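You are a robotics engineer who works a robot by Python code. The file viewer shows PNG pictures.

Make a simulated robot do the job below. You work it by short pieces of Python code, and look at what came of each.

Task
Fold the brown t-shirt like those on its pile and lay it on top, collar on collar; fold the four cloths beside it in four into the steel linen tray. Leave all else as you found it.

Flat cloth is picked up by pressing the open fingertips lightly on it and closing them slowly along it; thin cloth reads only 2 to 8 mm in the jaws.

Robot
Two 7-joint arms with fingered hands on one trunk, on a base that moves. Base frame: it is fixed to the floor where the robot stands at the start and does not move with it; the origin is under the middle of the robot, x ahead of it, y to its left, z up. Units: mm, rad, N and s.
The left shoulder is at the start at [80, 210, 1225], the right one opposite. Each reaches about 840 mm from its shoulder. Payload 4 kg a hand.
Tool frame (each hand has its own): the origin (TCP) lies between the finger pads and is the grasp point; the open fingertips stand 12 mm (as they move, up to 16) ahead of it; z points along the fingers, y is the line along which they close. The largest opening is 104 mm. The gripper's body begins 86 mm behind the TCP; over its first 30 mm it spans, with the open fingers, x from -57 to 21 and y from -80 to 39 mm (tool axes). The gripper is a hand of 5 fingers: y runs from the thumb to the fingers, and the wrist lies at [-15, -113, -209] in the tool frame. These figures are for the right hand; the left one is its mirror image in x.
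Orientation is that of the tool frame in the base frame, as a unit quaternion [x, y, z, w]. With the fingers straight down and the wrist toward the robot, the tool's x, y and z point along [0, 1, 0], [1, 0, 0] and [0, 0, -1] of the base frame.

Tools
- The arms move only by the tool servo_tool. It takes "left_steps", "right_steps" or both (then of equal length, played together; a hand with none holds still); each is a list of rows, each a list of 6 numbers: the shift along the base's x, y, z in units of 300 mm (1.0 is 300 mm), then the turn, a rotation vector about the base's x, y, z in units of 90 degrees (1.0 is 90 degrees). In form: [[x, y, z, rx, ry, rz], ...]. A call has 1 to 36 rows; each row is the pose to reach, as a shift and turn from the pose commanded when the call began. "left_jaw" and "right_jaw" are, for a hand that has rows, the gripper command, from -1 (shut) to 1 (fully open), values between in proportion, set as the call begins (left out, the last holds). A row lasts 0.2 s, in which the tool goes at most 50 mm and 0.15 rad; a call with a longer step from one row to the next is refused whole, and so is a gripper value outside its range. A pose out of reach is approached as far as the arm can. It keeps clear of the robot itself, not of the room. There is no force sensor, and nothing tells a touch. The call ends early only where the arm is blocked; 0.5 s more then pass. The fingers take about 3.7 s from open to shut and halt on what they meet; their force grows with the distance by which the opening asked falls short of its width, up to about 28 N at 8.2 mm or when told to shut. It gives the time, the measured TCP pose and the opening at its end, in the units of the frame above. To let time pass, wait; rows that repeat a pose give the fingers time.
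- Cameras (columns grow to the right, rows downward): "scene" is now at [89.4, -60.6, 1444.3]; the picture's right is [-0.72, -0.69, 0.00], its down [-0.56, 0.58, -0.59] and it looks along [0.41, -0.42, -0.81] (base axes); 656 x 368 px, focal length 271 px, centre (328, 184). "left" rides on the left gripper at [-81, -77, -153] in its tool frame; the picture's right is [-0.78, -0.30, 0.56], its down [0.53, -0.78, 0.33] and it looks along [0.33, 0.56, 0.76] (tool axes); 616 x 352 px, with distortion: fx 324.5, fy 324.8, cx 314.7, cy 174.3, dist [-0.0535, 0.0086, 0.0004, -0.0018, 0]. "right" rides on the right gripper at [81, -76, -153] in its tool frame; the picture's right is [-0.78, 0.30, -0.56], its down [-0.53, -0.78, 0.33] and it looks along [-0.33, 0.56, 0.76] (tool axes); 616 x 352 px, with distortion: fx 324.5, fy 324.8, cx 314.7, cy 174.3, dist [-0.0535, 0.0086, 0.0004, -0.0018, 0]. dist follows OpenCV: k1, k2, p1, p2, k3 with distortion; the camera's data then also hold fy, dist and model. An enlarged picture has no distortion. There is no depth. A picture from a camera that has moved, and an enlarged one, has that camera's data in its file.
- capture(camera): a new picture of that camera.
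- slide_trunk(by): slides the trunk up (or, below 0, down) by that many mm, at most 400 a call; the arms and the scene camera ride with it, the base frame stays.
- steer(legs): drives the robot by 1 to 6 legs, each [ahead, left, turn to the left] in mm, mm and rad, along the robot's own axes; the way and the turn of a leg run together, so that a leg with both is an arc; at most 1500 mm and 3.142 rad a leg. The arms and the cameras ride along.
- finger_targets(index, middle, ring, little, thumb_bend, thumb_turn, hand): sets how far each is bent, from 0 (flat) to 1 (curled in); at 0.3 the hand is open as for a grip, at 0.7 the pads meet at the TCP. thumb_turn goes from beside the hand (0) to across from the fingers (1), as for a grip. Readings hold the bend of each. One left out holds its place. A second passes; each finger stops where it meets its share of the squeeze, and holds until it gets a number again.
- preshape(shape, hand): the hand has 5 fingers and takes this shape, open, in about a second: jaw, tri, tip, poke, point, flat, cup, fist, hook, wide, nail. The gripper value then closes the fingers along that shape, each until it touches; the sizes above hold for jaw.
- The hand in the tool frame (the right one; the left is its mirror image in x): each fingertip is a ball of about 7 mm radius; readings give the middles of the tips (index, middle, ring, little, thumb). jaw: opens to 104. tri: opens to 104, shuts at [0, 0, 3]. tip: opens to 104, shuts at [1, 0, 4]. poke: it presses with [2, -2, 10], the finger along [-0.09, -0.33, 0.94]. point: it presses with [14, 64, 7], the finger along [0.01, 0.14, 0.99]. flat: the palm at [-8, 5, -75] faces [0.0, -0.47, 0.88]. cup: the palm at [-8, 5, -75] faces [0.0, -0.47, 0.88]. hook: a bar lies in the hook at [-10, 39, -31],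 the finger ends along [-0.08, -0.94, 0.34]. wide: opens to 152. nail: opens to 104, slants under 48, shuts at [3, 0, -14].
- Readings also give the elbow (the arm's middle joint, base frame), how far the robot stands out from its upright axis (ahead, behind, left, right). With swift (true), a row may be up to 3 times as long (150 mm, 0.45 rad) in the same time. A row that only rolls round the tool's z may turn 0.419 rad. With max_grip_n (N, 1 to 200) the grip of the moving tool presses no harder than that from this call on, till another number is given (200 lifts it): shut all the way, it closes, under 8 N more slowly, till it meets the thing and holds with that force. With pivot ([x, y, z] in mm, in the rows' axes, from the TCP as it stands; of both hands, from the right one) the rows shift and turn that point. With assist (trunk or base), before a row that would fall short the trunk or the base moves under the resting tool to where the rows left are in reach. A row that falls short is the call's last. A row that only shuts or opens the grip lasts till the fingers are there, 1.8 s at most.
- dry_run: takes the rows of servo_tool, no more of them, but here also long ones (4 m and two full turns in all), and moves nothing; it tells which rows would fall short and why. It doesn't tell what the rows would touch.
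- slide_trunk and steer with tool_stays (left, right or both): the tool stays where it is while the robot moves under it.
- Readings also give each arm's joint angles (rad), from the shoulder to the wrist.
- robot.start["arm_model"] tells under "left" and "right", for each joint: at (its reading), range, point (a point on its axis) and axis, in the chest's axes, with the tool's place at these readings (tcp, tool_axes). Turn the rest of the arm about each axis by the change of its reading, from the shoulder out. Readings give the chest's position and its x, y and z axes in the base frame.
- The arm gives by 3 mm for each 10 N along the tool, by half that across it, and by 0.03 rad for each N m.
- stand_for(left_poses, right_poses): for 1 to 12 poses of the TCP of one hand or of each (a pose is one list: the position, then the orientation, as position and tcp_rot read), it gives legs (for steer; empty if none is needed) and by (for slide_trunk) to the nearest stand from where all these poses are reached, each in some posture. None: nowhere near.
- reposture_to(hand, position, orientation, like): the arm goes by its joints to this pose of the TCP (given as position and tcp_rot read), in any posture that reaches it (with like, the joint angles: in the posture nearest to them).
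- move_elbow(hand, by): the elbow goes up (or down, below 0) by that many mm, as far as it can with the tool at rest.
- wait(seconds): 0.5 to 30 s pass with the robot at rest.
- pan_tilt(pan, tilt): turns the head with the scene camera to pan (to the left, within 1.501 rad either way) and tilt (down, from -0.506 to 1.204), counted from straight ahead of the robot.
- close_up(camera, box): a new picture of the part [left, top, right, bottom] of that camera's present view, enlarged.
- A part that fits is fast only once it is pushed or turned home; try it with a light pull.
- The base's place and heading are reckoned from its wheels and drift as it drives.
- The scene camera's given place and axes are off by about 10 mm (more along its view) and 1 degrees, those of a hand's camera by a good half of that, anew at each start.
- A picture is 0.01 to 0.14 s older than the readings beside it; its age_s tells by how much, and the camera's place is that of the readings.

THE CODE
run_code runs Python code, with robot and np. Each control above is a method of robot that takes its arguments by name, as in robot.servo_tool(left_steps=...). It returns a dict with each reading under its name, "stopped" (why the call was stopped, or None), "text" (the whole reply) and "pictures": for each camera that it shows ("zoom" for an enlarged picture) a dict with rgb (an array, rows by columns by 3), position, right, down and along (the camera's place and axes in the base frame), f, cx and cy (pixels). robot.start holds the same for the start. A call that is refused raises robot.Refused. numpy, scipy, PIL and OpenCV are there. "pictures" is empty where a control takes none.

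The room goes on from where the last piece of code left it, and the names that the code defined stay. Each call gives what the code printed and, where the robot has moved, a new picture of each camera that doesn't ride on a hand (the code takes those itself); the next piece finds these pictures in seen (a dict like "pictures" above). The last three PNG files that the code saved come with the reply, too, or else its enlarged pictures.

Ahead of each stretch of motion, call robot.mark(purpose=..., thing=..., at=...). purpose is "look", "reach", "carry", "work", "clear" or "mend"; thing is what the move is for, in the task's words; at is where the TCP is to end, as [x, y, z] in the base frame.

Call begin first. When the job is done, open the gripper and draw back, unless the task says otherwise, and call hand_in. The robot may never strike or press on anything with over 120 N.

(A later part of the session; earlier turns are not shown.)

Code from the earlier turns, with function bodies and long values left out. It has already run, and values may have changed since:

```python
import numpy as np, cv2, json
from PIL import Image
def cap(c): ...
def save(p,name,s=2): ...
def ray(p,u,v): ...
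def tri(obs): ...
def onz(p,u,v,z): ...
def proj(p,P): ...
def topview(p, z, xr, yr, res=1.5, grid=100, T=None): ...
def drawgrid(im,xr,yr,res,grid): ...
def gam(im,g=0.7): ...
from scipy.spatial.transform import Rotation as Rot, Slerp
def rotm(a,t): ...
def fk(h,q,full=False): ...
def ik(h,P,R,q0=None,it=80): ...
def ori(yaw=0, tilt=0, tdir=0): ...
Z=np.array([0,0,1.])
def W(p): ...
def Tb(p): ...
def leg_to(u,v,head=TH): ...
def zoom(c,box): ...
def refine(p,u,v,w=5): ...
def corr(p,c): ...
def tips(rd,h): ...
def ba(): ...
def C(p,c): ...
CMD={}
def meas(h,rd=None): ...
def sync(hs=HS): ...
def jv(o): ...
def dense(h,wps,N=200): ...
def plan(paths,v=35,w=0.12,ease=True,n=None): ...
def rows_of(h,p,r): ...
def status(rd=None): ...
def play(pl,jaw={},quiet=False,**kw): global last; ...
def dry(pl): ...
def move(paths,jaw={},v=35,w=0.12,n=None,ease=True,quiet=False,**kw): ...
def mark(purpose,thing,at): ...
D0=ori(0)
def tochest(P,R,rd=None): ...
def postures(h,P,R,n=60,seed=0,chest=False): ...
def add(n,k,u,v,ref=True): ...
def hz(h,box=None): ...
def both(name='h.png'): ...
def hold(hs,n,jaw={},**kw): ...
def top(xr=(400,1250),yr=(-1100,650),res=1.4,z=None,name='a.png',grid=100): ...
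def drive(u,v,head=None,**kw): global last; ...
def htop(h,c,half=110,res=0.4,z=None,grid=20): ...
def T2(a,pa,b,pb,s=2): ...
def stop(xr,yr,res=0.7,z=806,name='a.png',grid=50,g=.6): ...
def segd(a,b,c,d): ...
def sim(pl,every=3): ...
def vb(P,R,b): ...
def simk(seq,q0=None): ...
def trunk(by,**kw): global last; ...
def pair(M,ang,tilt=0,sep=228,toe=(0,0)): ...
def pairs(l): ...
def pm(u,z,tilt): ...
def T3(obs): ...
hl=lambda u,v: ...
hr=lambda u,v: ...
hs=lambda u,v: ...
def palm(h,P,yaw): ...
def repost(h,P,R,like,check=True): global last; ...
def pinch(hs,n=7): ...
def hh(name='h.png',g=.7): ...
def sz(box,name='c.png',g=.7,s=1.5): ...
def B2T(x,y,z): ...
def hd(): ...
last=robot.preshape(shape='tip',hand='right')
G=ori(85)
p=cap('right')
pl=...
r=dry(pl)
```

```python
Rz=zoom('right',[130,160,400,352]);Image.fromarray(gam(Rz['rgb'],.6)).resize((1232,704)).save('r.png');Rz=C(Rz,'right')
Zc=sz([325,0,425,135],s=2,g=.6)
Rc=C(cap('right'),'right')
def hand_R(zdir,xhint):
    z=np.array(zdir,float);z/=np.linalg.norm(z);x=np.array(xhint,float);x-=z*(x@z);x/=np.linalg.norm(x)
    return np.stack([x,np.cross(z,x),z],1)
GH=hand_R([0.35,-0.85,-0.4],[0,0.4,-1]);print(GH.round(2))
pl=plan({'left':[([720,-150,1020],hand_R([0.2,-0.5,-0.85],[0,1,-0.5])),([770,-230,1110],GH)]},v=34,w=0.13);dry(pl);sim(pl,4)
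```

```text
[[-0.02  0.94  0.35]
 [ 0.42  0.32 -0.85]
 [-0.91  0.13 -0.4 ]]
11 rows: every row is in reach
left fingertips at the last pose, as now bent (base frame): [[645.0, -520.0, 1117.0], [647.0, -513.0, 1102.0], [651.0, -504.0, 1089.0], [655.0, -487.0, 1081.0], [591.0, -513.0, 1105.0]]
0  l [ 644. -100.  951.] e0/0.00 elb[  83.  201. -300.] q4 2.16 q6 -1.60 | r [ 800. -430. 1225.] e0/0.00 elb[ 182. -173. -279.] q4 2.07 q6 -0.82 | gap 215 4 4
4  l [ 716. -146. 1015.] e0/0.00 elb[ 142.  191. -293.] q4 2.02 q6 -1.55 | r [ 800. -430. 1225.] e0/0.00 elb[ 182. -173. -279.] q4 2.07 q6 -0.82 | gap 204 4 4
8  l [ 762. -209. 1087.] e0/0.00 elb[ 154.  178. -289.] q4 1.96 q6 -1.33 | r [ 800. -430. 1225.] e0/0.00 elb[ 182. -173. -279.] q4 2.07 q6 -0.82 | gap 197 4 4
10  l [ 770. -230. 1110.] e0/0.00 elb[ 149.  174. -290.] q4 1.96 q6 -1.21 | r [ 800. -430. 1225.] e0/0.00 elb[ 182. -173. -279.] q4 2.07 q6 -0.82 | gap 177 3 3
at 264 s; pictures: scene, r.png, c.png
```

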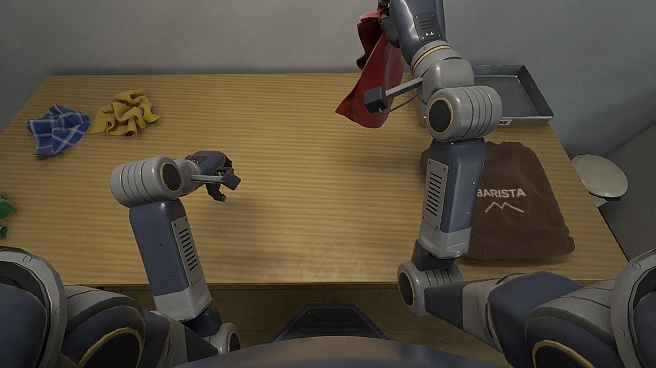

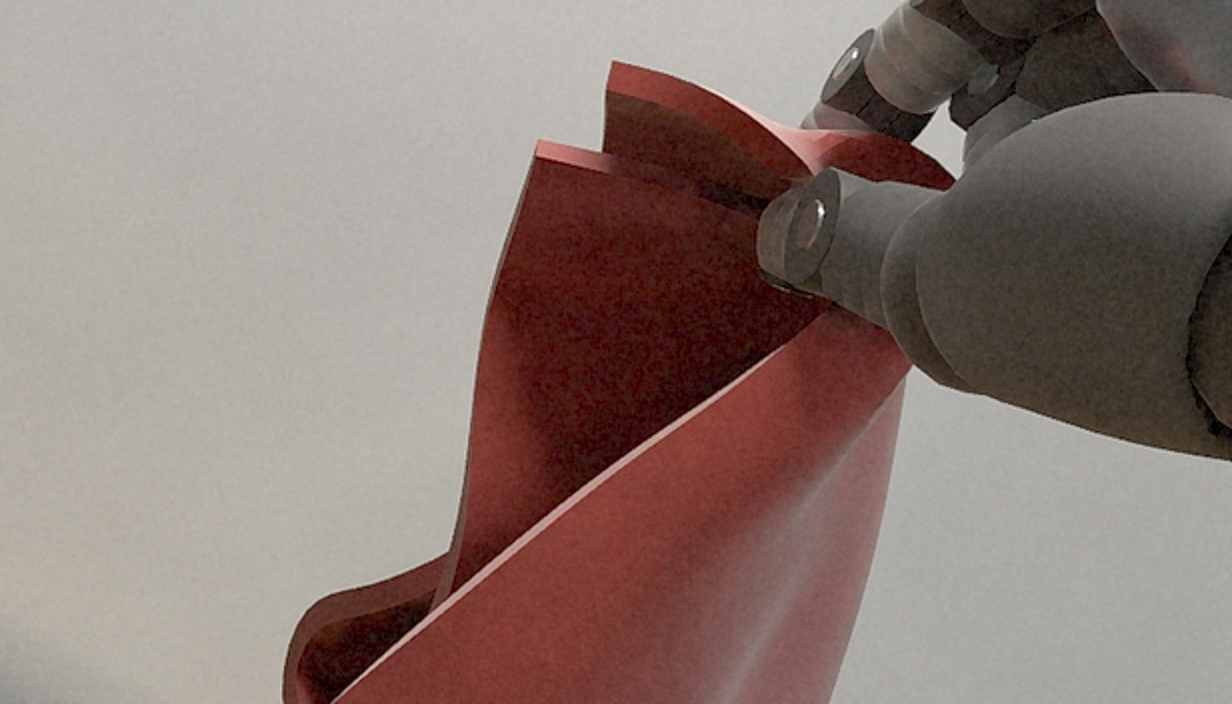

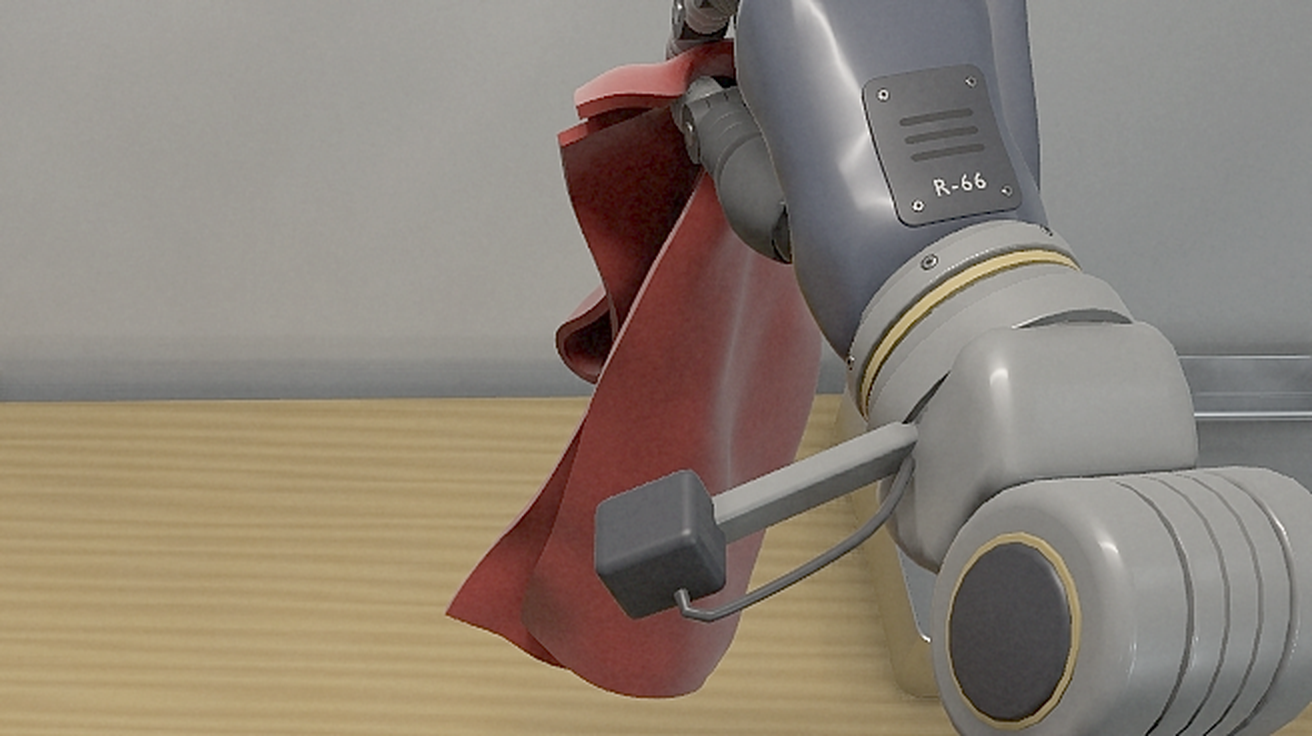

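```python
import inspect
status()
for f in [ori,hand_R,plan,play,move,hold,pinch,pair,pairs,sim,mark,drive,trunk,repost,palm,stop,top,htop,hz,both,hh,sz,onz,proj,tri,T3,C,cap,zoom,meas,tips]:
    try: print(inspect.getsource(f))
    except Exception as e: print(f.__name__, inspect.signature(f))
```

```text
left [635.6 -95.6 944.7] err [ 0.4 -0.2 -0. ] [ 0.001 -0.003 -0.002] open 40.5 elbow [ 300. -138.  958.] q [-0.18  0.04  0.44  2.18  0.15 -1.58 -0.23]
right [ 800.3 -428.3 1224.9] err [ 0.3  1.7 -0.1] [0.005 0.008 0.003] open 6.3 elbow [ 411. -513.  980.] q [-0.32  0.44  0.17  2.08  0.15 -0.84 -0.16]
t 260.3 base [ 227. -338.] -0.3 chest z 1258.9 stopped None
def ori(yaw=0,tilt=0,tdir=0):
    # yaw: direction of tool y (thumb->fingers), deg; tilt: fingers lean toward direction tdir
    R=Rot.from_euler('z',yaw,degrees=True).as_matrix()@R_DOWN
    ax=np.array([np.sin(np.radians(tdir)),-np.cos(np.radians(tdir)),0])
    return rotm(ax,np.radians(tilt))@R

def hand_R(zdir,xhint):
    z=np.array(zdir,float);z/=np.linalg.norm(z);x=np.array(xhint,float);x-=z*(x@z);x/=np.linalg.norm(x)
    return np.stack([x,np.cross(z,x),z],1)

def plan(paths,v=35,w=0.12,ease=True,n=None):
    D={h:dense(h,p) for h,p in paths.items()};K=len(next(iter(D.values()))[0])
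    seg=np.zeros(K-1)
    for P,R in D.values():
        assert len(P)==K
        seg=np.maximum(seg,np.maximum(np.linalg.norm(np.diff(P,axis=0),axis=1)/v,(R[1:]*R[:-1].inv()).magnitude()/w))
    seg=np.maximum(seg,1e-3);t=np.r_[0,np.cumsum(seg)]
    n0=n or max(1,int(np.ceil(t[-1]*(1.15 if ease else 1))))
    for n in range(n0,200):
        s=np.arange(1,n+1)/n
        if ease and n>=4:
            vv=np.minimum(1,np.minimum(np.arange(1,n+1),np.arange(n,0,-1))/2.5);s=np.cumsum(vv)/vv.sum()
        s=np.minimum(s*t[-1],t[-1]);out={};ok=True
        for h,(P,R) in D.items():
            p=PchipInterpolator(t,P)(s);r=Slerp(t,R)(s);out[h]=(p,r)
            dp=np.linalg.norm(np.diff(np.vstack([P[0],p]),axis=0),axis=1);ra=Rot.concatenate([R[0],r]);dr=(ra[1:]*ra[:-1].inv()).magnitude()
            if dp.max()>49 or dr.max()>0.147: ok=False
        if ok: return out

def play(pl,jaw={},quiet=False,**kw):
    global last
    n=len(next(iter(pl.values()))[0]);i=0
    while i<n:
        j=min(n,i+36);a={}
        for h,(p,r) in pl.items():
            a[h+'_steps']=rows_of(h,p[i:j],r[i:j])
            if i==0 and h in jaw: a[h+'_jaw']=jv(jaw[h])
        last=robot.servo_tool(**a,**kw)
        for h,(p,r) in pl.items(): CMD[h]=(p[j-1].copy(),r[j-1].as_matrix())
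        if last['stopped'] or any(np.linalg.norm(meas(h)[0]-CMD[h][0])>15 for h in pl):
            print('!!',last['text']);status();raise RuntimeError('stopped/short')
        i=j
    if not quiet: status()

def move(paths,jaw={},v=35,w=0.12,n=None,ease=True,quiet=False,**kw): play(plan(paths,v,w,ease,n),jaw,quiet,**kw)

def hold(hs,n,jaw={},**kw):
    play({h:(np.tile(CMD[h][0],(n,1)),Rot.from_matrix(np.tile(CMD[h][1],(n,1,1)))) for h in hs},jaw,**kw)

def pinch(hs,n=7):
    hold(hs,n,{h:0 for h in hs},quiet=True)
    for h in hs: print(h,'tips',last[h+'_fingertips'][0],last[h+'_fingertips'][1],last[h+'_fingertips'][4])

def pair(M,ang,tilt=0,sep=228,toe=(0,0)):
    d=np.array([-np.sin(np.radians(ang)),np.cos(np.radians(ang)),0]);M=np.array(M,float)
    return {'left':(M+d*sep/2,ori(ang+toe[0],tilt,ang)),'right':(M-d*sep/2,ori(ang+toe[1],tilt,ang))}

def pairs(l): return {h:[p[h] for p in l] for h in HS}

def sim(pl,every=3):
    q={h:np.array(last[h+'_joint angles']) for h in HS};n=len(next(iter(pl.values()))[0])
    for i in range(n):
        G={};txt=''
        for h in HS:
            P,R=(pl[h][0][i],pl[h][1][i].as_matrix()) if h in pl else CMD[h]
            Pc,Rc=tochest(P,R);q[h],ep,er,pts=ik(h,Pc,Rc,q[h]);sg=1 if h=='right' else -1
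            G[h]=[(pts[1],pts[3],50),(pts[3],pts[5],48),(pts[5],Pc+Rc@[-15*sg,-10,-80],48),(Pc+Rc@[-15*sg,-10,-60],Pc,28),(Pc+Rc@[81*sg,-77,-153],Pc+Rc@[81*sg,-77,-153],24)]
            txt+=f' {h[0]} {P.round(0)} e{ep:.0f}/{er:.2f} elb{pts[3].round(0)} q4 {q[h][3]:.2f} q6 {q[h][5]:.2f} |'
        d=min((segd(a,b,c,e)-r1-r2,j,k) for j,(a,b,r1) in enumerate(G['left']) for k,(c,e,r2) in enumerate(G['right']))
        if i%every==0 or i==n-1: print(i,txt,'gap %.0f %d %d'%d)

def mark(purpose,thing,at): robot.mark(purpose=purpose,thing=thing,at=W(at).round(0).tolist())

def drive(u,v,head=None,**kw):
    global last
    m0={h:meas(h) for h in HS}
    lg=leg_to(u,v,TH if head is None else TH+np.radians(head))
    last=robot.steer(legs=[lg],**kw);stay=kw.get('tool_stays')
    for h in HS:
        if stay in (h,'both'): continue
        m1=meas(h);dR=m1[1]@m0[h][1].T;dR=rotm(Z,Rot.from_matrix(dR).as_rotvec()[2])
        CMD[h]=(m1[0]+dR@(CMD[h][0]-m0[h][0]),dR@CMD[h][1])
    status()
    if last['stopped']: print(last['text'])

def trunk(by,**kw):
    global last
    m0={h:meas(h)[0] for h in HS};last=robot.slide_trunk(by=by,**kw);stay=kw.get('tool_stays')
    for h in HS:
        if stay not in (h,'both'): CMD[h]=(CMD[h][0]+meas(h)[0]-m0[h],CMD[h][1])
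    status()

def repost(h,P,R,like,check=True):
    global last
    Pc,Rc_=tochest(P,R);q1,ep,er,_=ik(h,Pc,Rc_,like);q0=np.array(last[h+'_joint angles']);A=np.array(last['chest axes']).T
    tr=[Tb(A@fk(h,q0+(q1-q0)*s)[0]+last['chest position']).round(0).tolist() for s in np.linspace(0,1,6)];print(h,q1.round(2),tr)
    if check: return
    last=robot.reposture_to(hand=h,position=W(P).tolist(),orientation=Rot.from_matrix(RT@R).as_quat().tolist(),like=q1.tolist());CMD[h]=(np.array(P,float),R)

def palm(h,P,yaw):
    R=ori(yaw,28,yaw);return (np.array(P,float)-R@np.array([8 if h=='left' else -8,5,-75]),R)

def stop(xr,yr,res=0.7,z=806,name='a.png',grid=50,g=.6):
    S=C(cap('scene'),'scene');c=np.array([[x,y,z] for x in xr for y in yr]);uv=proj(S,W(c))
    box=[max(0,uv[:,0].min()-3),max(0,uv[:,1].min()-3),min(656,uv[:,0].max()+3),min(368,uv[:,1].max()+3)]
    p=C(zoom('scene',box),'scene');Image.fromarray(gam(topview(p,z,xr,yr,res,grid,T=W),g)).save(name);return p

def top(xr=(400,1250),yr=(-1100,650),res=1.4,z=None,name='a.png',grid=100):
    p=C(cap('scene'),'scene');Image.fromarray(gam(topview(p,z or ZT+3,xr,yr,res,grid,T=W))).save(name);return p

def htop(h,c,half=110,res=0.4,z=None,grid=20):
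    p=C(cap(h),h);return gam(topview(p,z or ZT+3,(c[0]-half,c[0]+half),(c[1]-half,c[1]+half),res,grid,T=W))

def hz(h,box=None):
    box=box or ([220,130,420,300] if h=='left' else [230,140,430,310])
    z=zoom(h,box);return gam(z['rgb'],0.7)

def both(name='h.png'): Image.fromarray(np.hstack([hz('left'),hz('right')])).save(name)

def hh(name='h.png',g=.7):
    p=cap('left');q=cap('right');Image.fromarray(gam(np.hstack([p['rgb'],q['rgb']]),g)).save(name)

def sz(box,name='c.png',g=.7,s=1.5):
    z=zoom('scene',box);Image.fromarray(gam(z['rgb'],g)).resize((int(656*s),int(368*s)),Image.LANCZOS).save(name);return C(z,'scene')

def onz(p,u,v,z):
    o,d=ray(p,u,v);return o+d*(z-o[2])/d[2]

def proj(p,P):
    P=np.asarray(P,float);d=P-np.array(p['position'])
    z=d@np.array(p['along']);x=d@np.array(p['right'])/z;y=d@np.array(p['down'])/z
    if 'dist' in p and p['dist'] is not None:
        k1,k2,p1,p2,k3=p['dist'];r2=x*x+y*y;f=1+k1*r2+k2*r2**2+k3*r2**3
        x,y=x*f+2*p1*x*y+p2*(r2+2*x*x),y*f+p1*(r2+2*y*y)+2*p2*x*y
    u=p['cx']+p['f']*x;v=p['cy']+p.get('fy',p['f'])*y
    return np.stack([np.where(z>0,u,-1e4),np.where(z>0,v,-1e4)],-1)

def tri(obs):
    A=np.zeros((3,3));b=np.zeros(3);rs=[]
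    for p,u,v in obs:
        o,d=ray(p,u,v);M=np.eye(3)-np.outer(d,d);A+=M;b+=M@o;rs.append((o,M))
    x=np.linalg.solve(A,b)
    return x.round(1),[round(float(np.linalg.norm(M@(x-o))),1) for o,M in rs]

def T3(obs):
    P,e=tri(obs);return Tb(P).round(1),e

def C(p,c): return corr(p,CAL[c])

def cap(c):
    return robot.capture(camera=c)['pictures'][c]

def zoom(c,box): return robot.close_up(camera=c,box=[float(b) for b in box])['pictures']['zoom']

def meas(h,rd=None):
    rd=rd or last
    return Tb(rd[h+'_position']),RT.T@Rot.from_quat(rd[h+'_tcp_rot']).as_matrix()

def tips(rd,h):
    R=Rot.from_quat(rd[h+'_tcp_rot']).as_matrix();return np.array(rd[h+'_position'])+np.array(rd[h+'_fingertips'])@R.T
at 264 s; pictures: none, as the robot has not moved
```

```python
p=cap('scene');Image.fromarray(gam(p['rgb'],.7)).resize((1312,736),Image.LANCZOS).save('a.png')
hh()
Zc2=sz([300,60,656,260],s=2)
```

```text
at 266 s; pictures: a.png, h.png, c.png
```

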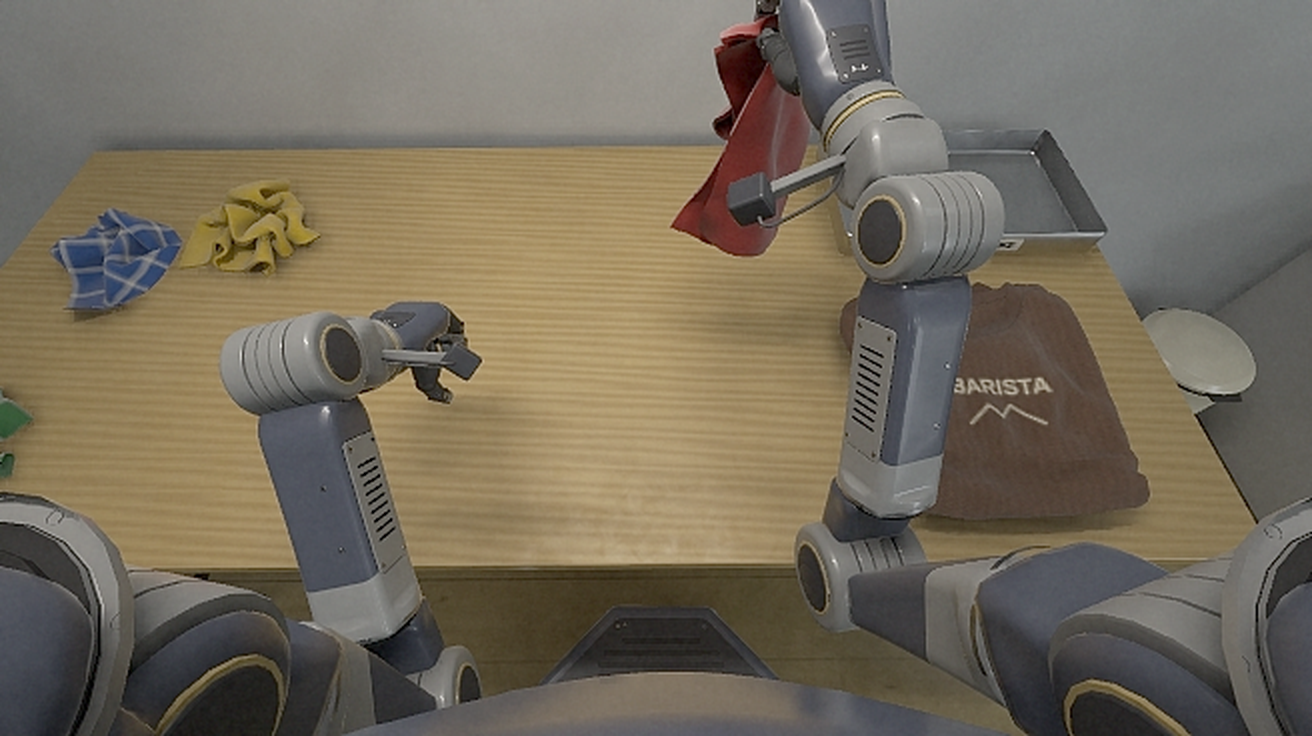

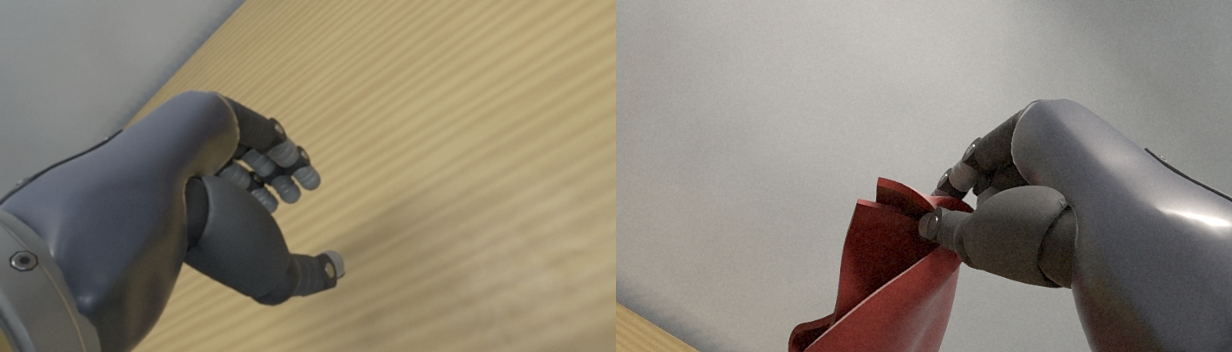

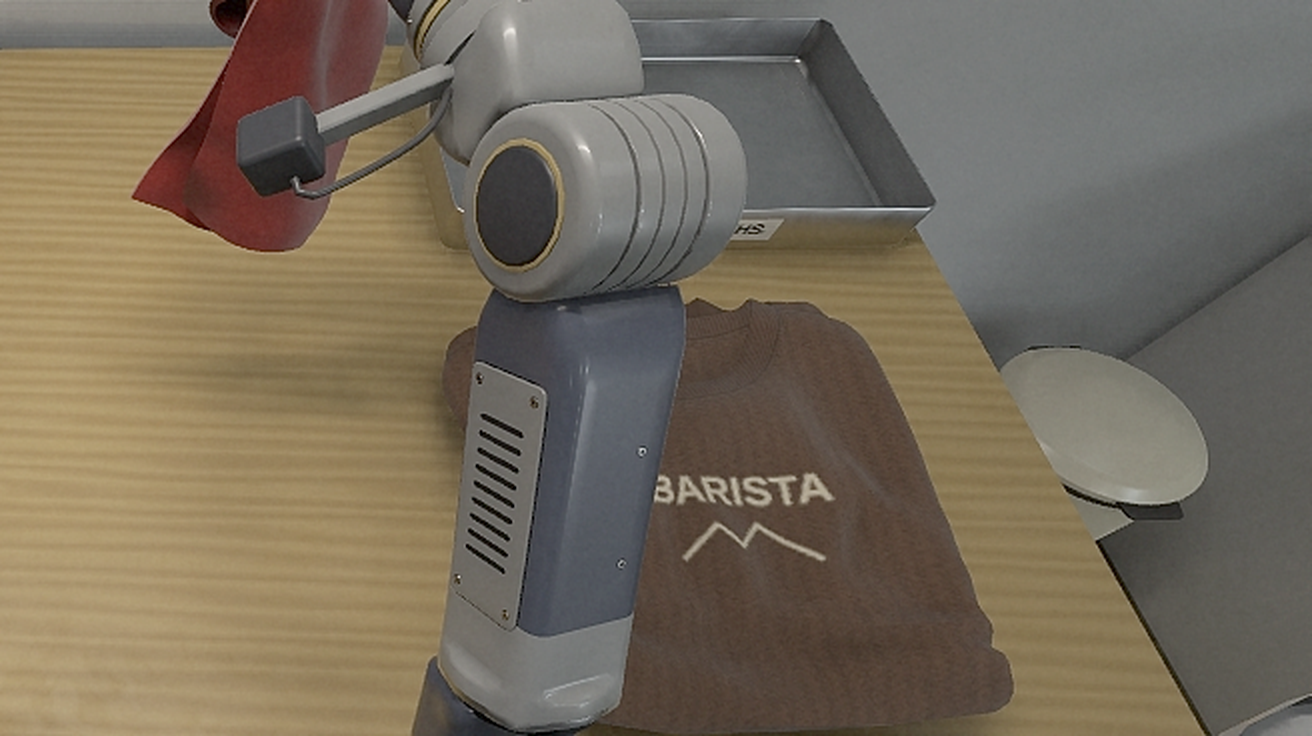

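```python
Zc=sz([270,0,500,135],s=2)
z=zoom('right',[120,130,420,352]);Image.fromarray(gam(z['rgb'],.6)).resize((1232,704),Image.LANCZOS).save('h.png');Rz=C(z,'right')
print(CMD)
```

```text
{'left': (array([635.192, -95.377, 944.7  ]), array([[ 0.023,  1.   , -0.   ],
       [ 1.   , -0.023,  0.   ],
       [ 0.   , -0.   , -1.   ]])), 'right': (array([ 800., -430., 1225.]), array([[-0.259,  0.483,  0.837],
       [ 0.966,  0.129,  0.224],
       [-0.   ,  0.866, -0.5  ]]))}
at 266 s; pictures: c.png, h.png
```

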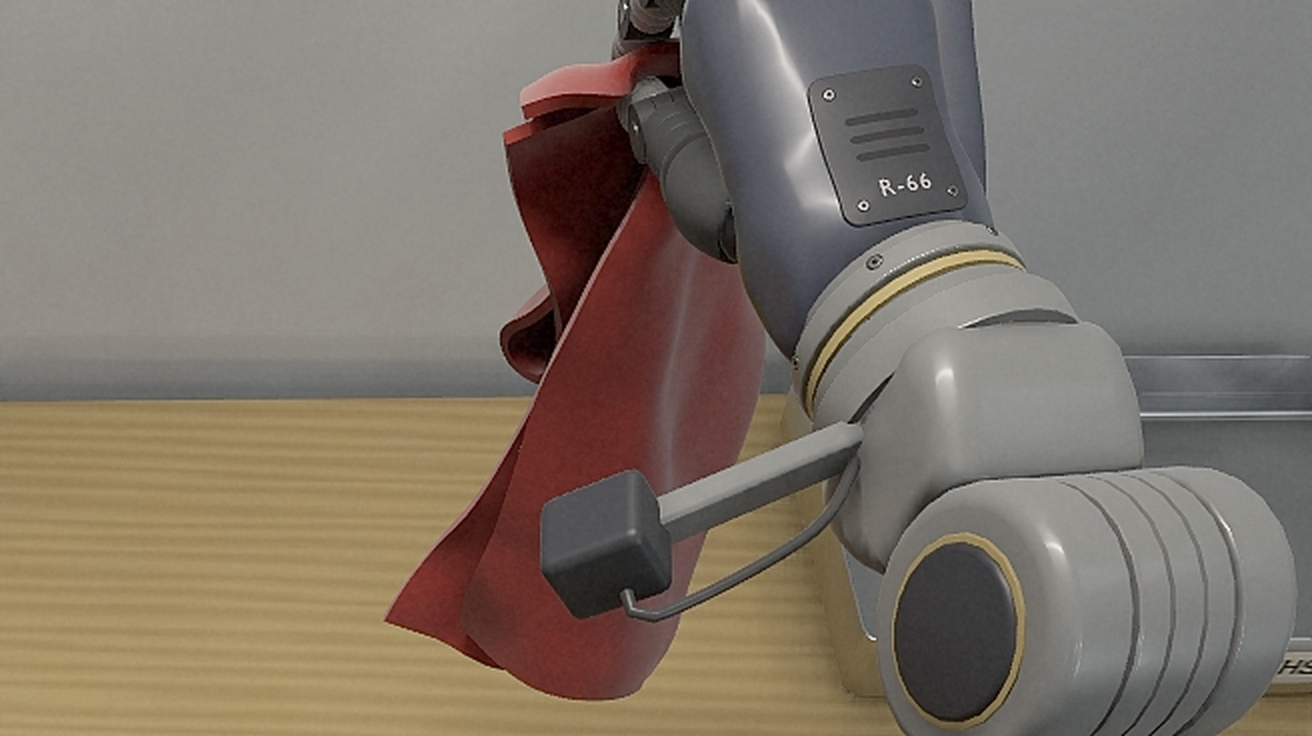

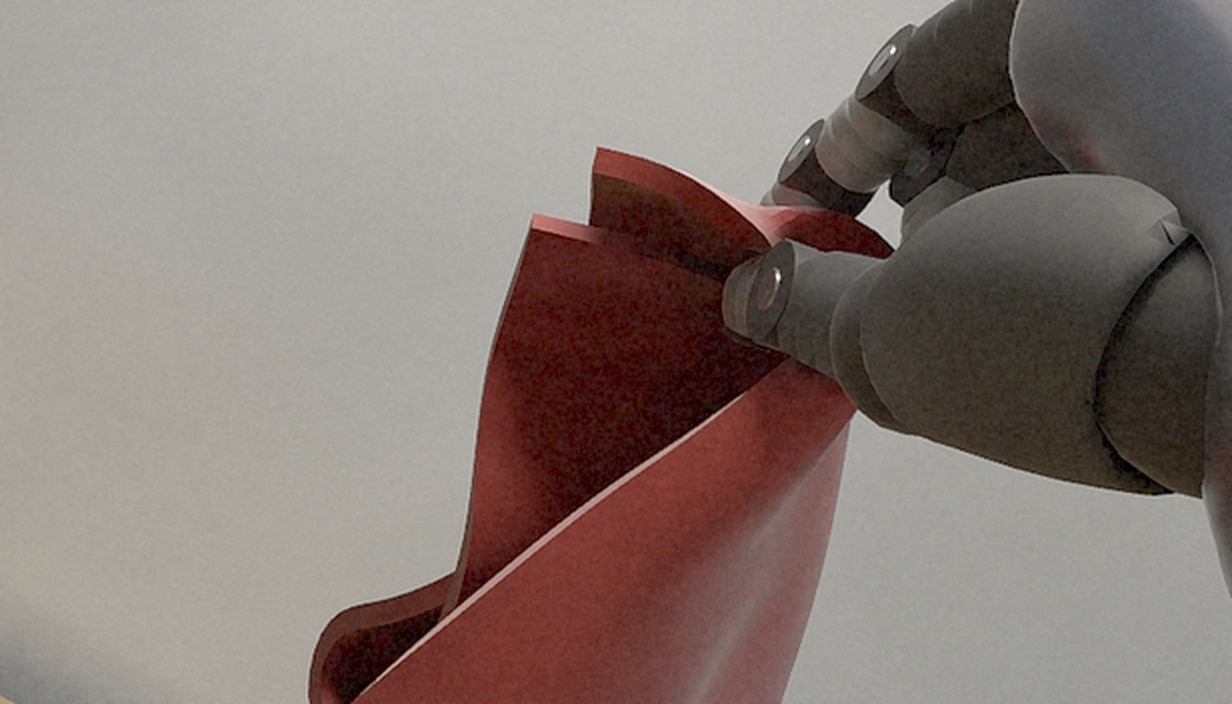

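```python
def pr(M,ang,tilt,sep,toe=0,roll=0):
    # side-by-side pair; toe>0: fingers' side turned inward; roll>0: wrists lean outward
    d=np.array([-np.sin(np.radians(ang)),np.cos(np.radians(ang)),0]);f=np.array([np.cos(np.radians(ang)),np.sin(np.radians(ang)),0]);M=np.array(M,float);o={}
    for h,s in (('left',1),('right',-1)):
        R=rotm(Z,np.radians(-s*toe))@rotm(f,np.radians(-s*roll))@ori(ang,tilt,ang)
        o[h]=(M+s*d*sep/2,R)
    return o
d=pr([700,-338,812],0,0,110,15,12)
print(d['left'][1].round(2))
b0=(227,-338,0,1225)
for toe,roll in [(15,12),(25,0),(30,5),(20,10),(35,0)]:
    print('toe',toe,'roll',roll)
    simk([(b0,pr([720,-338,950],0,0,110,toe,roll)),(b0,pr([720,-338,812],0,0,110,toe,roll)),(b0,pr([720,-338,1000],0,25,110,toe,roll))])
```

```text
[[ 0.25  0.97 -0.05]
 [ 0.94 -0.26 -0.2 ]
 [-0.21  0.   -0.98]]
toe 15 roll 12
(227, -338, 0, 1225)  l [ 493.   55. -275.] e0/0.00 elb[ 180.  161. -279.] q4 1.82 q6 -1.62 | r [ 493.  -55. -275.] e0/0.00 elb[ 181. -167. -279.] q4 1.82 q6 -1.62 | gap 10 4 4
(227, -338, 0, 1225)  l [ 493.   55. -413.] e0/0.00 elb[ 114.  188. -298.] q4 1.60 q6 -1.16 | r [ 493.  -55. -413.] e0/0.00 elb[ 115. -191. -297.] q4 1.60 q6 -1.16 | gap 10 4 4
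(227, -338, 0, 1225)  l [ 493.   55. -225.] e0/0.00 elb[ 108.  190. -298.] q4 2.09 q6 -1.19 | r [ 493.  -55. -225.] e0/0.00 elb[ 108. -192. -298.] q4 2.10 q6 -1.19 | gap 13 4 4
toe 25 roll 0
(227, -338, 0, 1225)  l [ 493.   55. -275.] e0/0.00 elb[ 185.  158. -276.] q4 1.81 q6 -1.64 | r [ 493.  -55. -275.] e0/0.00 elb[ 188. -167. -276.] q4 1.81 q6 -1.64 | gap -20 4 4
(227, -338, 0, 1225)  l [ 493.   55. -413.] e0/0.00 elb[ 119.  187. -297.] q4 1.60 q6 -1.18 | r [ 493.  -55. -413.] e0/0.00 elb[ 120. -191. -297.] q4 1.60 q6 -1.18 | gap -20 4 4
(227, -338, 0, 1225)  l [ 493.   55. -225.] e0/0.00 elb[ 118.  188. -297.] q4 2.08 q6 -1.23 | r [ 493.  -55. -225.] e0/0.00 elb[ 119. -192. -297.] q4 2.08 q6 -1.23 | gap -13 4 4
toe 30 roll 5
(227, -338, 0, 1225)  l [ 493.   55. -275.] e0/0.00 elb[ 193.  160. -273.] q4 1.78 q6 -1.67 | r [ 493.  -55. -275.] e0/0.00 elb[ 195. -173. -274.] q4 1.78 q6 -1.66 | gap 22 4 4
(227, -338, 0, 1225)  l [ 493.   55. -413.] e0/0.00 elb[ 128.  185. -295.] q4 1.56 q6 -1.23 | r [ 493.  -55. -413.] e0/0.00 elb[ 129. -192. -295.] q4 1.56 q6 -1.22 | gap 22 4 4
(227, -338, 0, 1225)  l [ 493.   55. -225.] e0/0.00 elb[ 127.  185. -296.] q4 2.04 q6 -1.29 | r [ 493.  -55. -225.] e0/0.00 elb[ 127. -193. -296.] q4 2.04 q6 -1.28 | gap 30 4 4
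toe 20 roll 10
(227, -338, 0, 1225)  l [ 493.   55. -275.] e0/0.00 elb[ 185.  161. -277.] q4 1.80 q6 -1.64 | r [ 493.  -55. -275.] e0/0.00 elb[ 186. -169. -277.] q4 1.81 q6 -1.64 | gap 15 4 4
(227, -338, 0, 1225)  l [ 493.   55. -413.] e0/0.00 elb[ 120.  187. -297.] q4 1.58 q6 -1.19 | r [ 493.  -55. -413.] e0/0.00 elb[ 120. -191. -297.] q4 1.58 q6 -1.19 | gap 15 4 4
(227, -338, 0, 1225)  l [ 493.   55. -225.] e0/0.00 elb[ 113.  188. -298.] q4 2.08 q6 -1.22 | r [ 493.  -55. -225.] e0/0.00 elb[ 114. -192. -298.] q4 2.08 q6 -1.21 | gap 19 4 4
toe 35 roll 0
(227, -338, 0, 1225)  l [ 493.   55. -275.] e0/0.00 elb[ 193.  160. -273.] q4 1.78 q6 -1.67 | r [ 493.  -55. -275.] e0/0.00 elb[ 196. -175. -274.] q4 1.78 q6 -1.66 | gap 18 4 4
(227, -338, 0, 1225)  l [ 493.   55. -413.] e0/0.00 elb[ 127.  185. -295.] q4 1.57 q6 -1.22 | r [ 493.  -55. -413.] e0/0.00 elb[ 129. -193. -295.] q4 1.57 q6 -1.22 | gap 18 4 4
(227, -338, 0, 1225)  l [ 493.   55. -225.] e0/0.00 elb[ 131.  185. -295.] q4 2.03 q6 -1.31 | r [ 493.  -55. -225.] e0/0.00 elb[ 132. -194. -295.] q4 2.03 q6 -1.30 | gap 27 4 4
at 266 s; pictures: none, as the robot has not moved
```

```python
for tz in (1225,1150,1080):
  b=(275,-760,0,tz);print('trunk',tz)
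  toe,roll=15,12
  simk([(b,pr([800,-760,1050],0,25,110,toe,roll)),(b,pr([1050,-760,1040],0,50,110,toe,roll)),(b,pr([1150,-760,965],0,55,110,toe,roll)),(b,pr([1110,-760,915],0,48,110,toe,roll)),(b,pr([1055,-760,870],0,38,110,toe,roll)),(b,pr([1005,-760,840],0,30,110,toe,roll))])
```

```text
trunk 1225
(275, -760, 0, 1225)  l [ 525.   55. -175.] e0/0.00 elb[ 173.  162. -281.] q4 2.03 q6 -1.37 | r [ 525.  -55. -175.] e0/0.00 elb[ 174. -166. -281.] q4 2.03 q6 -1.36 | gap 21 4 4
(275, -760, 0, 1225)  l [ 775.   55. -185.] e0/0.00 elb[ 269.  165. -228.] q4 1.02 q6 -0.33 | r [ 775.  -55. -185.] e0/0.00 elb[ 269. -168. -228.] q4 1.02 q6 -0.32 | gap 11 4 4
(275, -760, 0, 1225)  l [ 875.   55. -260.] e25/0.02 elb[ 354.  201. -120.] q4 0.05 q6 0.40 | r [ 875.  -55. -260.] e25/0.02 elb[ 354. -199. -119.] q4 0.05 q6 0.40 | gap 7 4 4
(275, -760, 0, 1225)  l [ 835.   55. -310.] e22/0.02 elb[ 347.  203. -134.] q4 0.05 q6 0.37 | r [ 835.  -55. -310.] e22/0.02 elb[ 347. -202. -133.] q4 0.05 q6 0.37 | gap 7 4 4
(275, -760, 0, 1225)  l [ 780.   55. -355.] e0/0.00 elb[ 308.  253. -189.] q4 0.52 q6 0.05 | r [ 780.  -55. -355.] e0/0.00 elb[ 310. -254. -186.] q4 0.52 q6 0.06 | gap 14 4 4
(275, -760, 0, 1225)  l [ 730.   55. -385.] e0/0.00 elb[ 256.  229. -241.] q4 0.77 q6 -0.26 | r [ 730.  -55. -385.] e0/0.00 elb[ 256. -228. -241.] q4 0.77 q6 -0.26 | gap 19 4 4
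trunk 1150
(275, -760, 0, 1150)  l [ 525.   55. -100.] e0/0.00 elb[ 238.  135. -243.] q4 2.03 q6 -1.63 | r [ 525.  -55. -100.] e0/0.00 elb[ 240. -141. -244.] q4 2.03 q6 -1.63 | gap 21 4 4
(275, -760, 0, 1150)  l [ 775.   55. -110.] e0/0.00 elb[ 289.  148. -205.] q4 1.12 q6 -0.51 | r [ 775.  -55. -110.] e0/0.00 elb[ 290. -152. -206.] q4 1.12 q6 -0.51 | gap 11 4 4
(275, -760, 0, 1150)  l [ 875.   55. -185.] e2/0.00 elb[366. 202. -85.] q4 0.06 q6 0.31 | r [ 875.  -55. -185.] e2/0.00 elb[ 366. -201.  -85.] q4 0.06 q6 0.31 | gap 7 4 4
(275, -760, 0, 1150)  l [ 835.   55. -235.] e0/0.00 elb[ 341.  249. -140.] q4 0.46 q6 0.11 | r [ 835.  -55. -235.] e0/0.00 elb[ 341. -248. -140.] q4 0.46 q6 0.11 | gap 7 4 4
(275, -760, 0, 1150)  l [ 780.   55. -280.] e0/0.00 elb[ 284.  198. -219.] q4 0.78 q6 -0.32 | r [ 780.  -55. -280.] e0/0.00 elb[ 284. -200. -219.] q4 0.79 q6 -0.32 | gap 14 4 4
(275, -760, 0, 1150)  l [ 730.   55. -310.] e0/0.00 elb[ 253.  197. -244.] q4 0.99 q6 -0.53 | r [ 730.  -55. -310.] e0/0.00 elb[ 253. -200. -244.] q4 1.00 q6 -0.53 | gap 19 4 4
trunk 1080
(275, -760, 0, 1080)  l [525.  55. -30.] e0/0.00 elb[ 292.  115. -188.] q4 1.96 q6 -1.83 | r [525. -55. -30.] e0/0.00 elb[ 295. -122. -189.] q4 1.97 q6 -1.83 | gap 21 4 4
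(275, -760, 0, 1080)  l [775.  55. -40.] e0/0.00 elb[ 313.  138. -173.] q4 1.14 q6 -0.66 | r [775. -55. -40.] e0/0.00 elb[ 314. -143. -174.] q4 1.14 q6 -0.66 | gap 11 4 4
(275, -760, 0, 1080)  l [ 875.   55. -115.] e0/0.00 elb[ 354.  176. -113.] q4 0.32 q6 -0.12 | r [ 875.  -55. -115.] e0/0.00 elb[ 354. -176. -113.] q4 0.33 q6 -0.13 | gap 7 4 4
(275, -760, 0, 1080)  l [ 835.   55. -165.] e0/0.00 elb[ 326.  186. -168.] q4 0.64 q6 -0.24 | r [ 835.  -55. -165.] e0/0.00 elb[ 326. -188. -168.] q4 0.65 q6 -0.24 | gap 7 4 4
(275, -760, 0, 1080)  l [ 780.   55. -210.] e0/0.00 elb[ 293.  180. -208.] q4 0.93 q6 -0.52 | r [ 780.  -55. -210.] e0/0.00 elb[ 293. -182. -208.] q4 0.93 q6 -0.52 | gap 14 4 4
(275, -760, 0, 1080)  l [ 730.   55. -240.] e0/0.00 elb[ 267.  181. -232.] q4 1.12 q6 -0.74 | r [ 730.  -55. -240.] e0/0.00 elb[ 267. -184. -232.] q4 1.13 q6 -0.73 | gap 19 4 4
at 266 s; pictures: none, as the robot has not moved
```

```python
GH=hand_R([0.35,-0.85,-0.4],[0,0.4,-1]);print(GH.round(2))
print('N approx',T3([(Zc,515/2,360/2),(Rz,325/2,680/2)]), 'A1',T3([(Zc,523/2,95/2),(Rz,597/2,152/2)]),'A2',T3([(Zc,505/2,135/2),(Rz,533/2,217/2)]))
pl=plan({'left':[([720,-150,1020],Slerp([0,1],Rot.from_matrix([D0,GH]))(0.5).as_matrix()),([790,-270,1110],GH)]})
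r=dry(pl);sim(pl,4)
```

```text
[[-0.02  0.94  0.35]
 [ 0.42  0.32 -0.85]
 [-0.91  0.13 -0.4 ]]
N approx (array([ 810.1, -398.4, 1132.8]), [0.6, 0.6]) A1 (array([ 796.3, -389.7, 1235. ]), [0.2, 0.2]) A2 (array([ 802.1, -386.1, 1219.7]), [0.0, 0.0])
12 rows: every row is in reach
left fingertips at the last pose, as now bent (base frame): [[648.0, -565.0, 1117.0], [650.0, -558.0, 1102.0], [654.0, -548.0, 1089.0], [658.0, -531.0, 1081.0], [594.0, -558.0, 1105.0]]
0  l [642. -97. 950.] e0/0.00 elb[  82.  202. -300.] q4 2.16 q6 -1.60 | r [ 800. -430. 1225.] e0/0.00 elb[ 182. -173. -279.] q4 2.07 q6 -0.82 | gap 217 4 4
4  l [ 705. -136. 1004.] e0/0.00 elb[ 142.  192. -293.] q4 2.03 q6 -1.61 | r [ 800. -430. 1225.] e0/0.00 elb[ 182. -173. -279.] q4 2.07 q6 -0.82 | gap 206 4 4
8  l [ 762. -210. 1070.] e0/0.00 elb[ 158.  177. -288.] q4 1.95 q6 -1.37 | r [ 800. -430. 1225.] e0/0.00 elb[ 182. -173. -279.] q4 2.07 q6 -0.82 | gap 186 4 4
11  l [ 790. -270. 1110.] e0/0.00 elb[ 157.  163. -286.] q4 1.90 q6 -1.12 | r [ 800. -430. 1225.] e0/0.00 elb[ 182. -173. -279.] q4 2.07 q6 -0.82 | gap 141 3 3
at 266 s; pictures: scene
```

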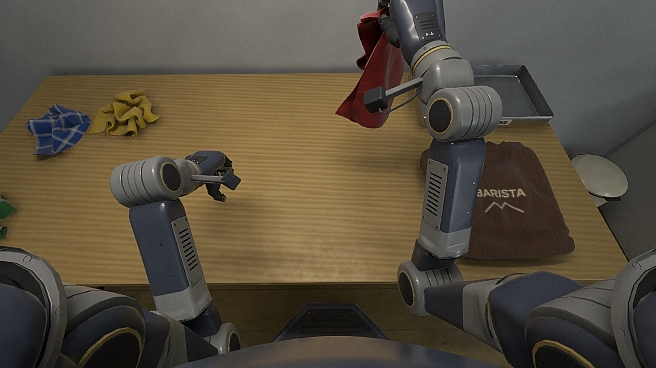

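```python
mark('mend','red cloth',[790,-270,1110])
play(pl,{'left':45})
Lp=C(cap('left'),'left');Image.fromarray(gam(Lp['rgb'],.6)).resize((1232,704),Image.LANCZOS).save('h.png')
Zc=sz([240,0,470,135],s=2)
```

```text
left [ 790.6 -270.3 1109.7] err [ 0.6 -0.3 -0.3] [-0.003  0.     0.003] open 44.4 elbow [ 384. -175.  972.] q [-0.41  0.35  0.52  1.91  0.58 -1.11  0.57]
right [ 800.5 -428.6 1224.7] err [ 0.5  1.4 -0.3] [0.002 0.009 0.004] open 6.3 elbow [ 411. -513.  980.] q [-0.32  0.44  0.17  2.08  0.15 -0.84 -0.16]
t 268.7 base [ 227. -338.] -0.3 chest z 1258.9 stopped None
at 269 s; pictures: scene, h.png, c.png
```

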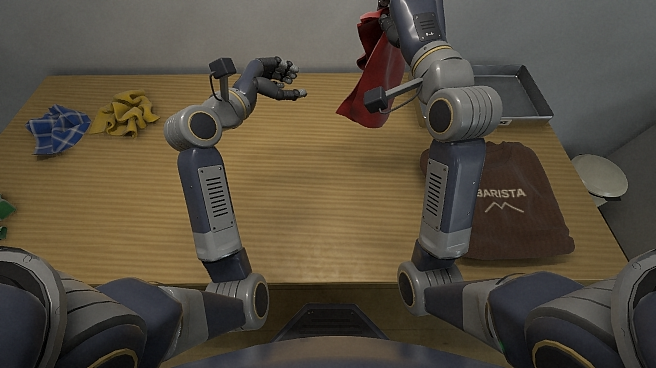

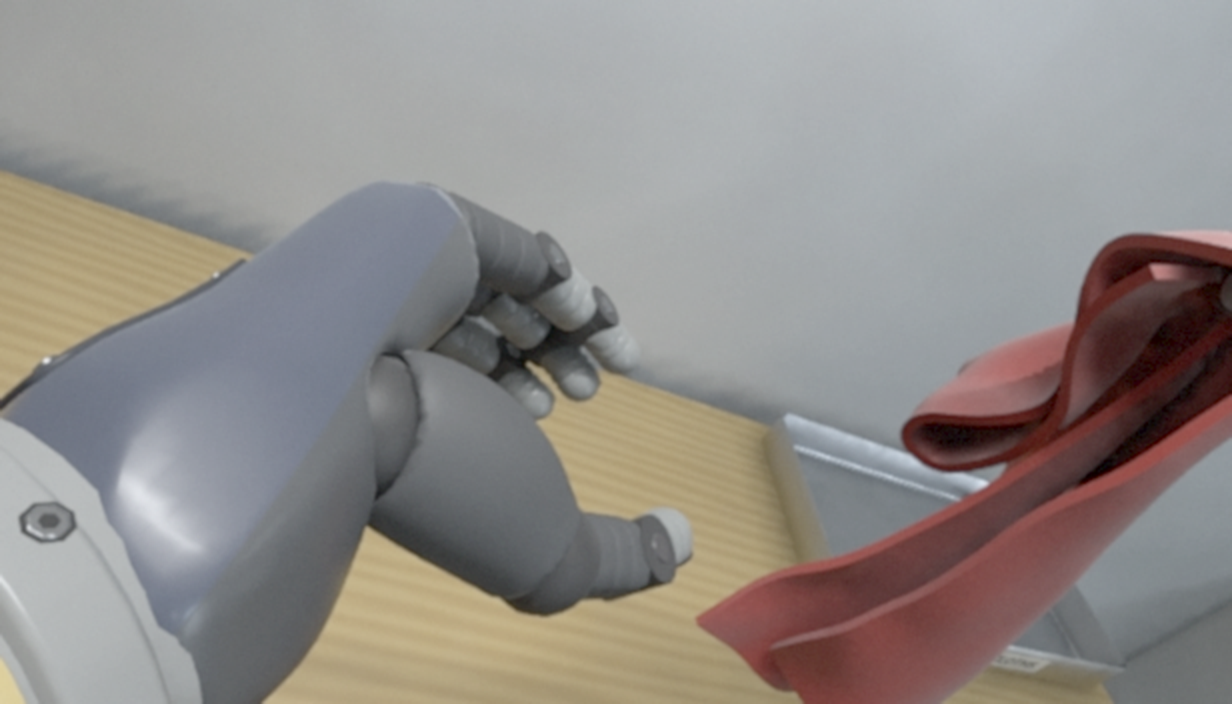

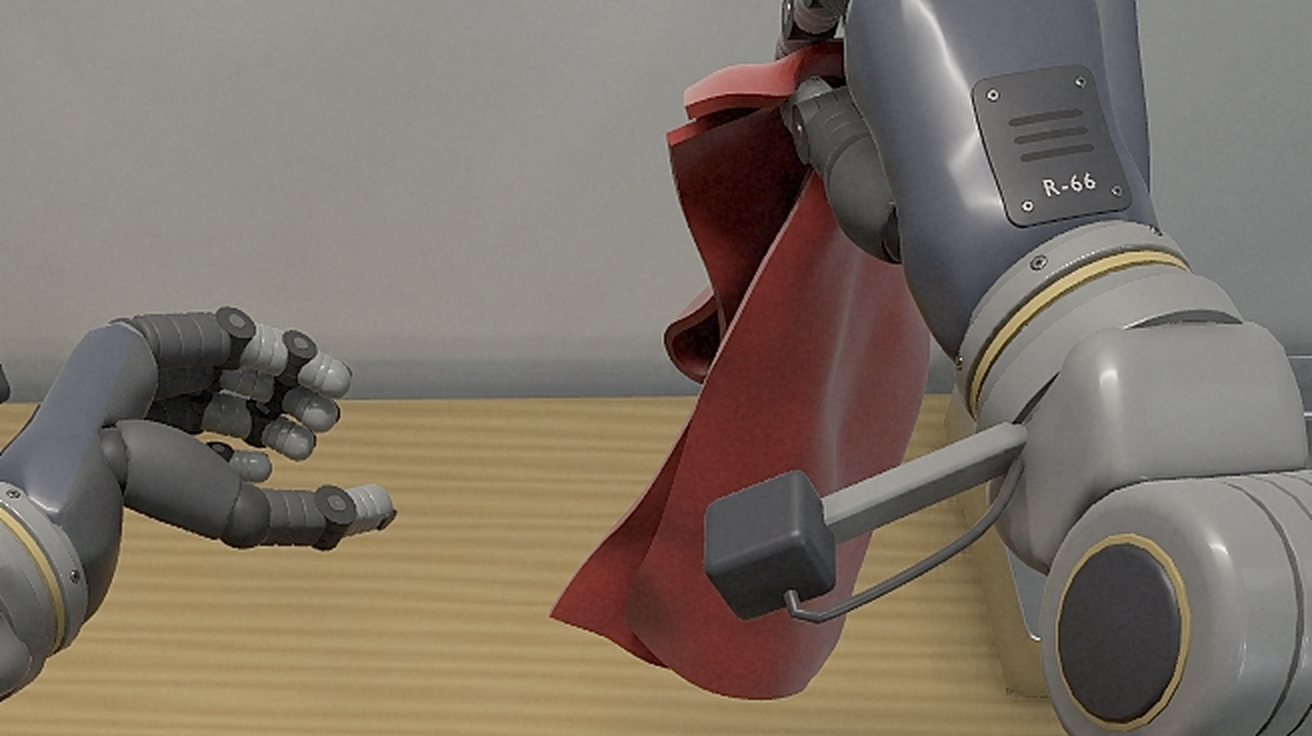

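```python
def curve3(p1,c1,p2,c2,s1=2,s2=2):
    c2=np.array(c2,float)/s2;out=[]
    t=np.linspace(0,len(c2)-1,300);d2=np.stack([np.interp(t,np.arange(len(c2)),c2[:,k]) for k in (0,1)],1)
    R2=[ray(p2,*x) for x in d2]
    for a in c1:
        o,d=ray(p1,a[0]/s1,a[1]/s1);nrm=np.cross(d,R2[0][0]-o);nrm/=np.linalg.norm(nrm)
        e=np.array([r[1]@nrm for r in R2]);ix=np.where(e[:-1]*e[1:]<=0)[0]
        if not len(ix): ix=[np.abs(e).argmin()]
        res=[T3([(p1,a[0]/s1,a[1]/s1),(p2,*d2[i])]) for i in ix]
        print(a,[(r[0].tolist(),r[1][0]) for r in res]);out.append(res[0][0])
    return np.array(out)
print('loop');curve3(Lp,[(1060,405),(1020,417),(960,420),(925,418),(907,435),(920,455),(960,468),(1010,455)],Zc,[(712,290),(690,315),(668,330),(668,350),(680,370),(700,380)])
print('inner free edge');curve3(Lp,[(1180,350),(1100,415),(1000,480),(900,535),(800,568),(740,592),(698,620)],Zc,[(815,160),(770,265),(730,330),(690,415),(660,480),(610,540),(553,615)])
print('outer free edge');curve3(Lp,[(1200,410),(1100,478),(1000,535),(900,603),(830,630),(775,645)],Zc,[(815,160),(770,265),(730,330),(690,415),(672,490),(640,560),(630,610)])
```

```text
loop
(1060, 405) [([802.4, -405.9, 1168.2], 2.0)]
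(1020, 417) [([809.6, -404.6, 1157.1], 0.0)]
(960, 420) [([821.1, -398.6, 1140.6], 0.0)]
(925, 418) [([830.4, -395.5, 1130.4], 0.0)]
(907, 435) [([832.4, -397.5, 1118.9], 0.0)]
(920, 455) [([824.2, -401.6, 1117.4], 0.0)]
(960, 468) [([806.3, -399.6, 1130.3], 0.0)]
(1010, 455) [([791.7, -391.5, 1151.9], 0.0)]
inner free edge
(1180, 350) [([810.3, -435.1, 1202.6], 0.0)]
(1100, 415) [([804.3, -425.0, 1172.3], 0.1)]
(1000, 480) [([799.0, -409.1, 1136.3], 0.0)]
(900, 535) [([800.2, -397.7, 1096.1], 0.2)]
(800, 568) [([806.5, -381.2, 1056.2], 0.2)]
(740, 592) [([806.9, -367.6, 1031.4], 0.2)]
(698, 620) [([800.1, -355.0, 1015.2], 0.1)]
outer free edge
(1200, 410) [([784.2, -424.2, 1195.4], 0.1)]
(1100, 478) [([778.1, -409.9, 1164.1], 0.2)]
(1000, 535) [([777.4, -400.0, 1130.4], 0.1)]
(900, 603) [([775.3, -392.7, 1087.7], 0.1)]
(830, 630) [([780.0, -387.0, 1056.4], 0.0)]
(775, 645) [([789.7, -386.1, 1024.9], 0.6)]
at 269 s; pictures: none, as the robot has not moved
```

```python
def hand_Ry(zdir,yhint):
    z=np.array(zdir,float);z/=np.linalg.norm(z);y=np.array(yhint,float);y-=z*(y@z);y/=np.linalg.norm(y)
    return np.stack([np.cross(y,z),y,z],1)
G2=hand_Ry([0.2,-0.93,-0.3],[0.85,0,0.55]);print(G2.round(2))
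tgt=np.array([830,-418,1122.]);P1=tgt-45*G2[:,2]
pl=plan({'left':[(P1,G2)]},v=25);r=dry(pl);sim(pl,10)
if 'every row is in reach' in r['text']:
    mark('mend','red cloth',tgt);play(pl,{'left':34})
    Lz=C(zoom('left',[250,100,560,280]),'left');Image.fromarray(gam(Lz['rgb'],.6)).resize((1232,704),Image.LANCZOS).save('h.png')
    Zc=sz([290,0,430,82],s=2)
```

```text
[[ 0.51  0.84  0.2 ]
 [ 0.36  0.   -0.93]
 [-0.78  0.54 -0.3 ]]
6 rows: every row is in reach
left fingertips at the last pose, as now bent (base frame): [[627.0, -680.0, 1155.0], [638.0, -679.0, 1142.0], [649.0, -673.0, 1131.0], [661.0, -660.0, 1124.0], [585.0, -660.0, 1118.0]]
0  l [ 793. -280. 1112.] e0/0.00 elb[ 157.  166. -287.] q4 1.88 q6 -1.08 | r [ 800. -430. 1225.] e0/0.00 elb[ 182. -172. -279.] q4 2.07 q6 -0.82 | gap 132 3 3
5  l [ 821. -376. 1136.] e0/0.00 elb[ 195.  152. -271.] q4 1.52 q6 -0.90 | r [ 800. -430. 1225.] e0/0.00 elb[ 182. -172. -279.] q4 2.07 q6 -0.82 | gap 51 3 3
left [ 821.1 -375.5 1135. ] err [ 0.1  0.5 -0.5] [-0.001 -0.     0.005] open 35.4 elbow [ 421. -193.  987.] q [-0.43  0.5   0.44  1.53  1.13 -0.9  -0.21]
right [ 800.5 -428.8 1224.6] err [ 0.5  1.2 -0.4] [0.004 0.009 0.006] open 6.3 elbow [ 411. -513.  979.] q [-0.32  0.44  0.17  2.08  0.15 -0.84 -0.16]
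t 270.9 base [ 227. -338.] -0.3 chest z 1258.7 stopped None
at 271 s; pictures: scene, h.png, c.png
```

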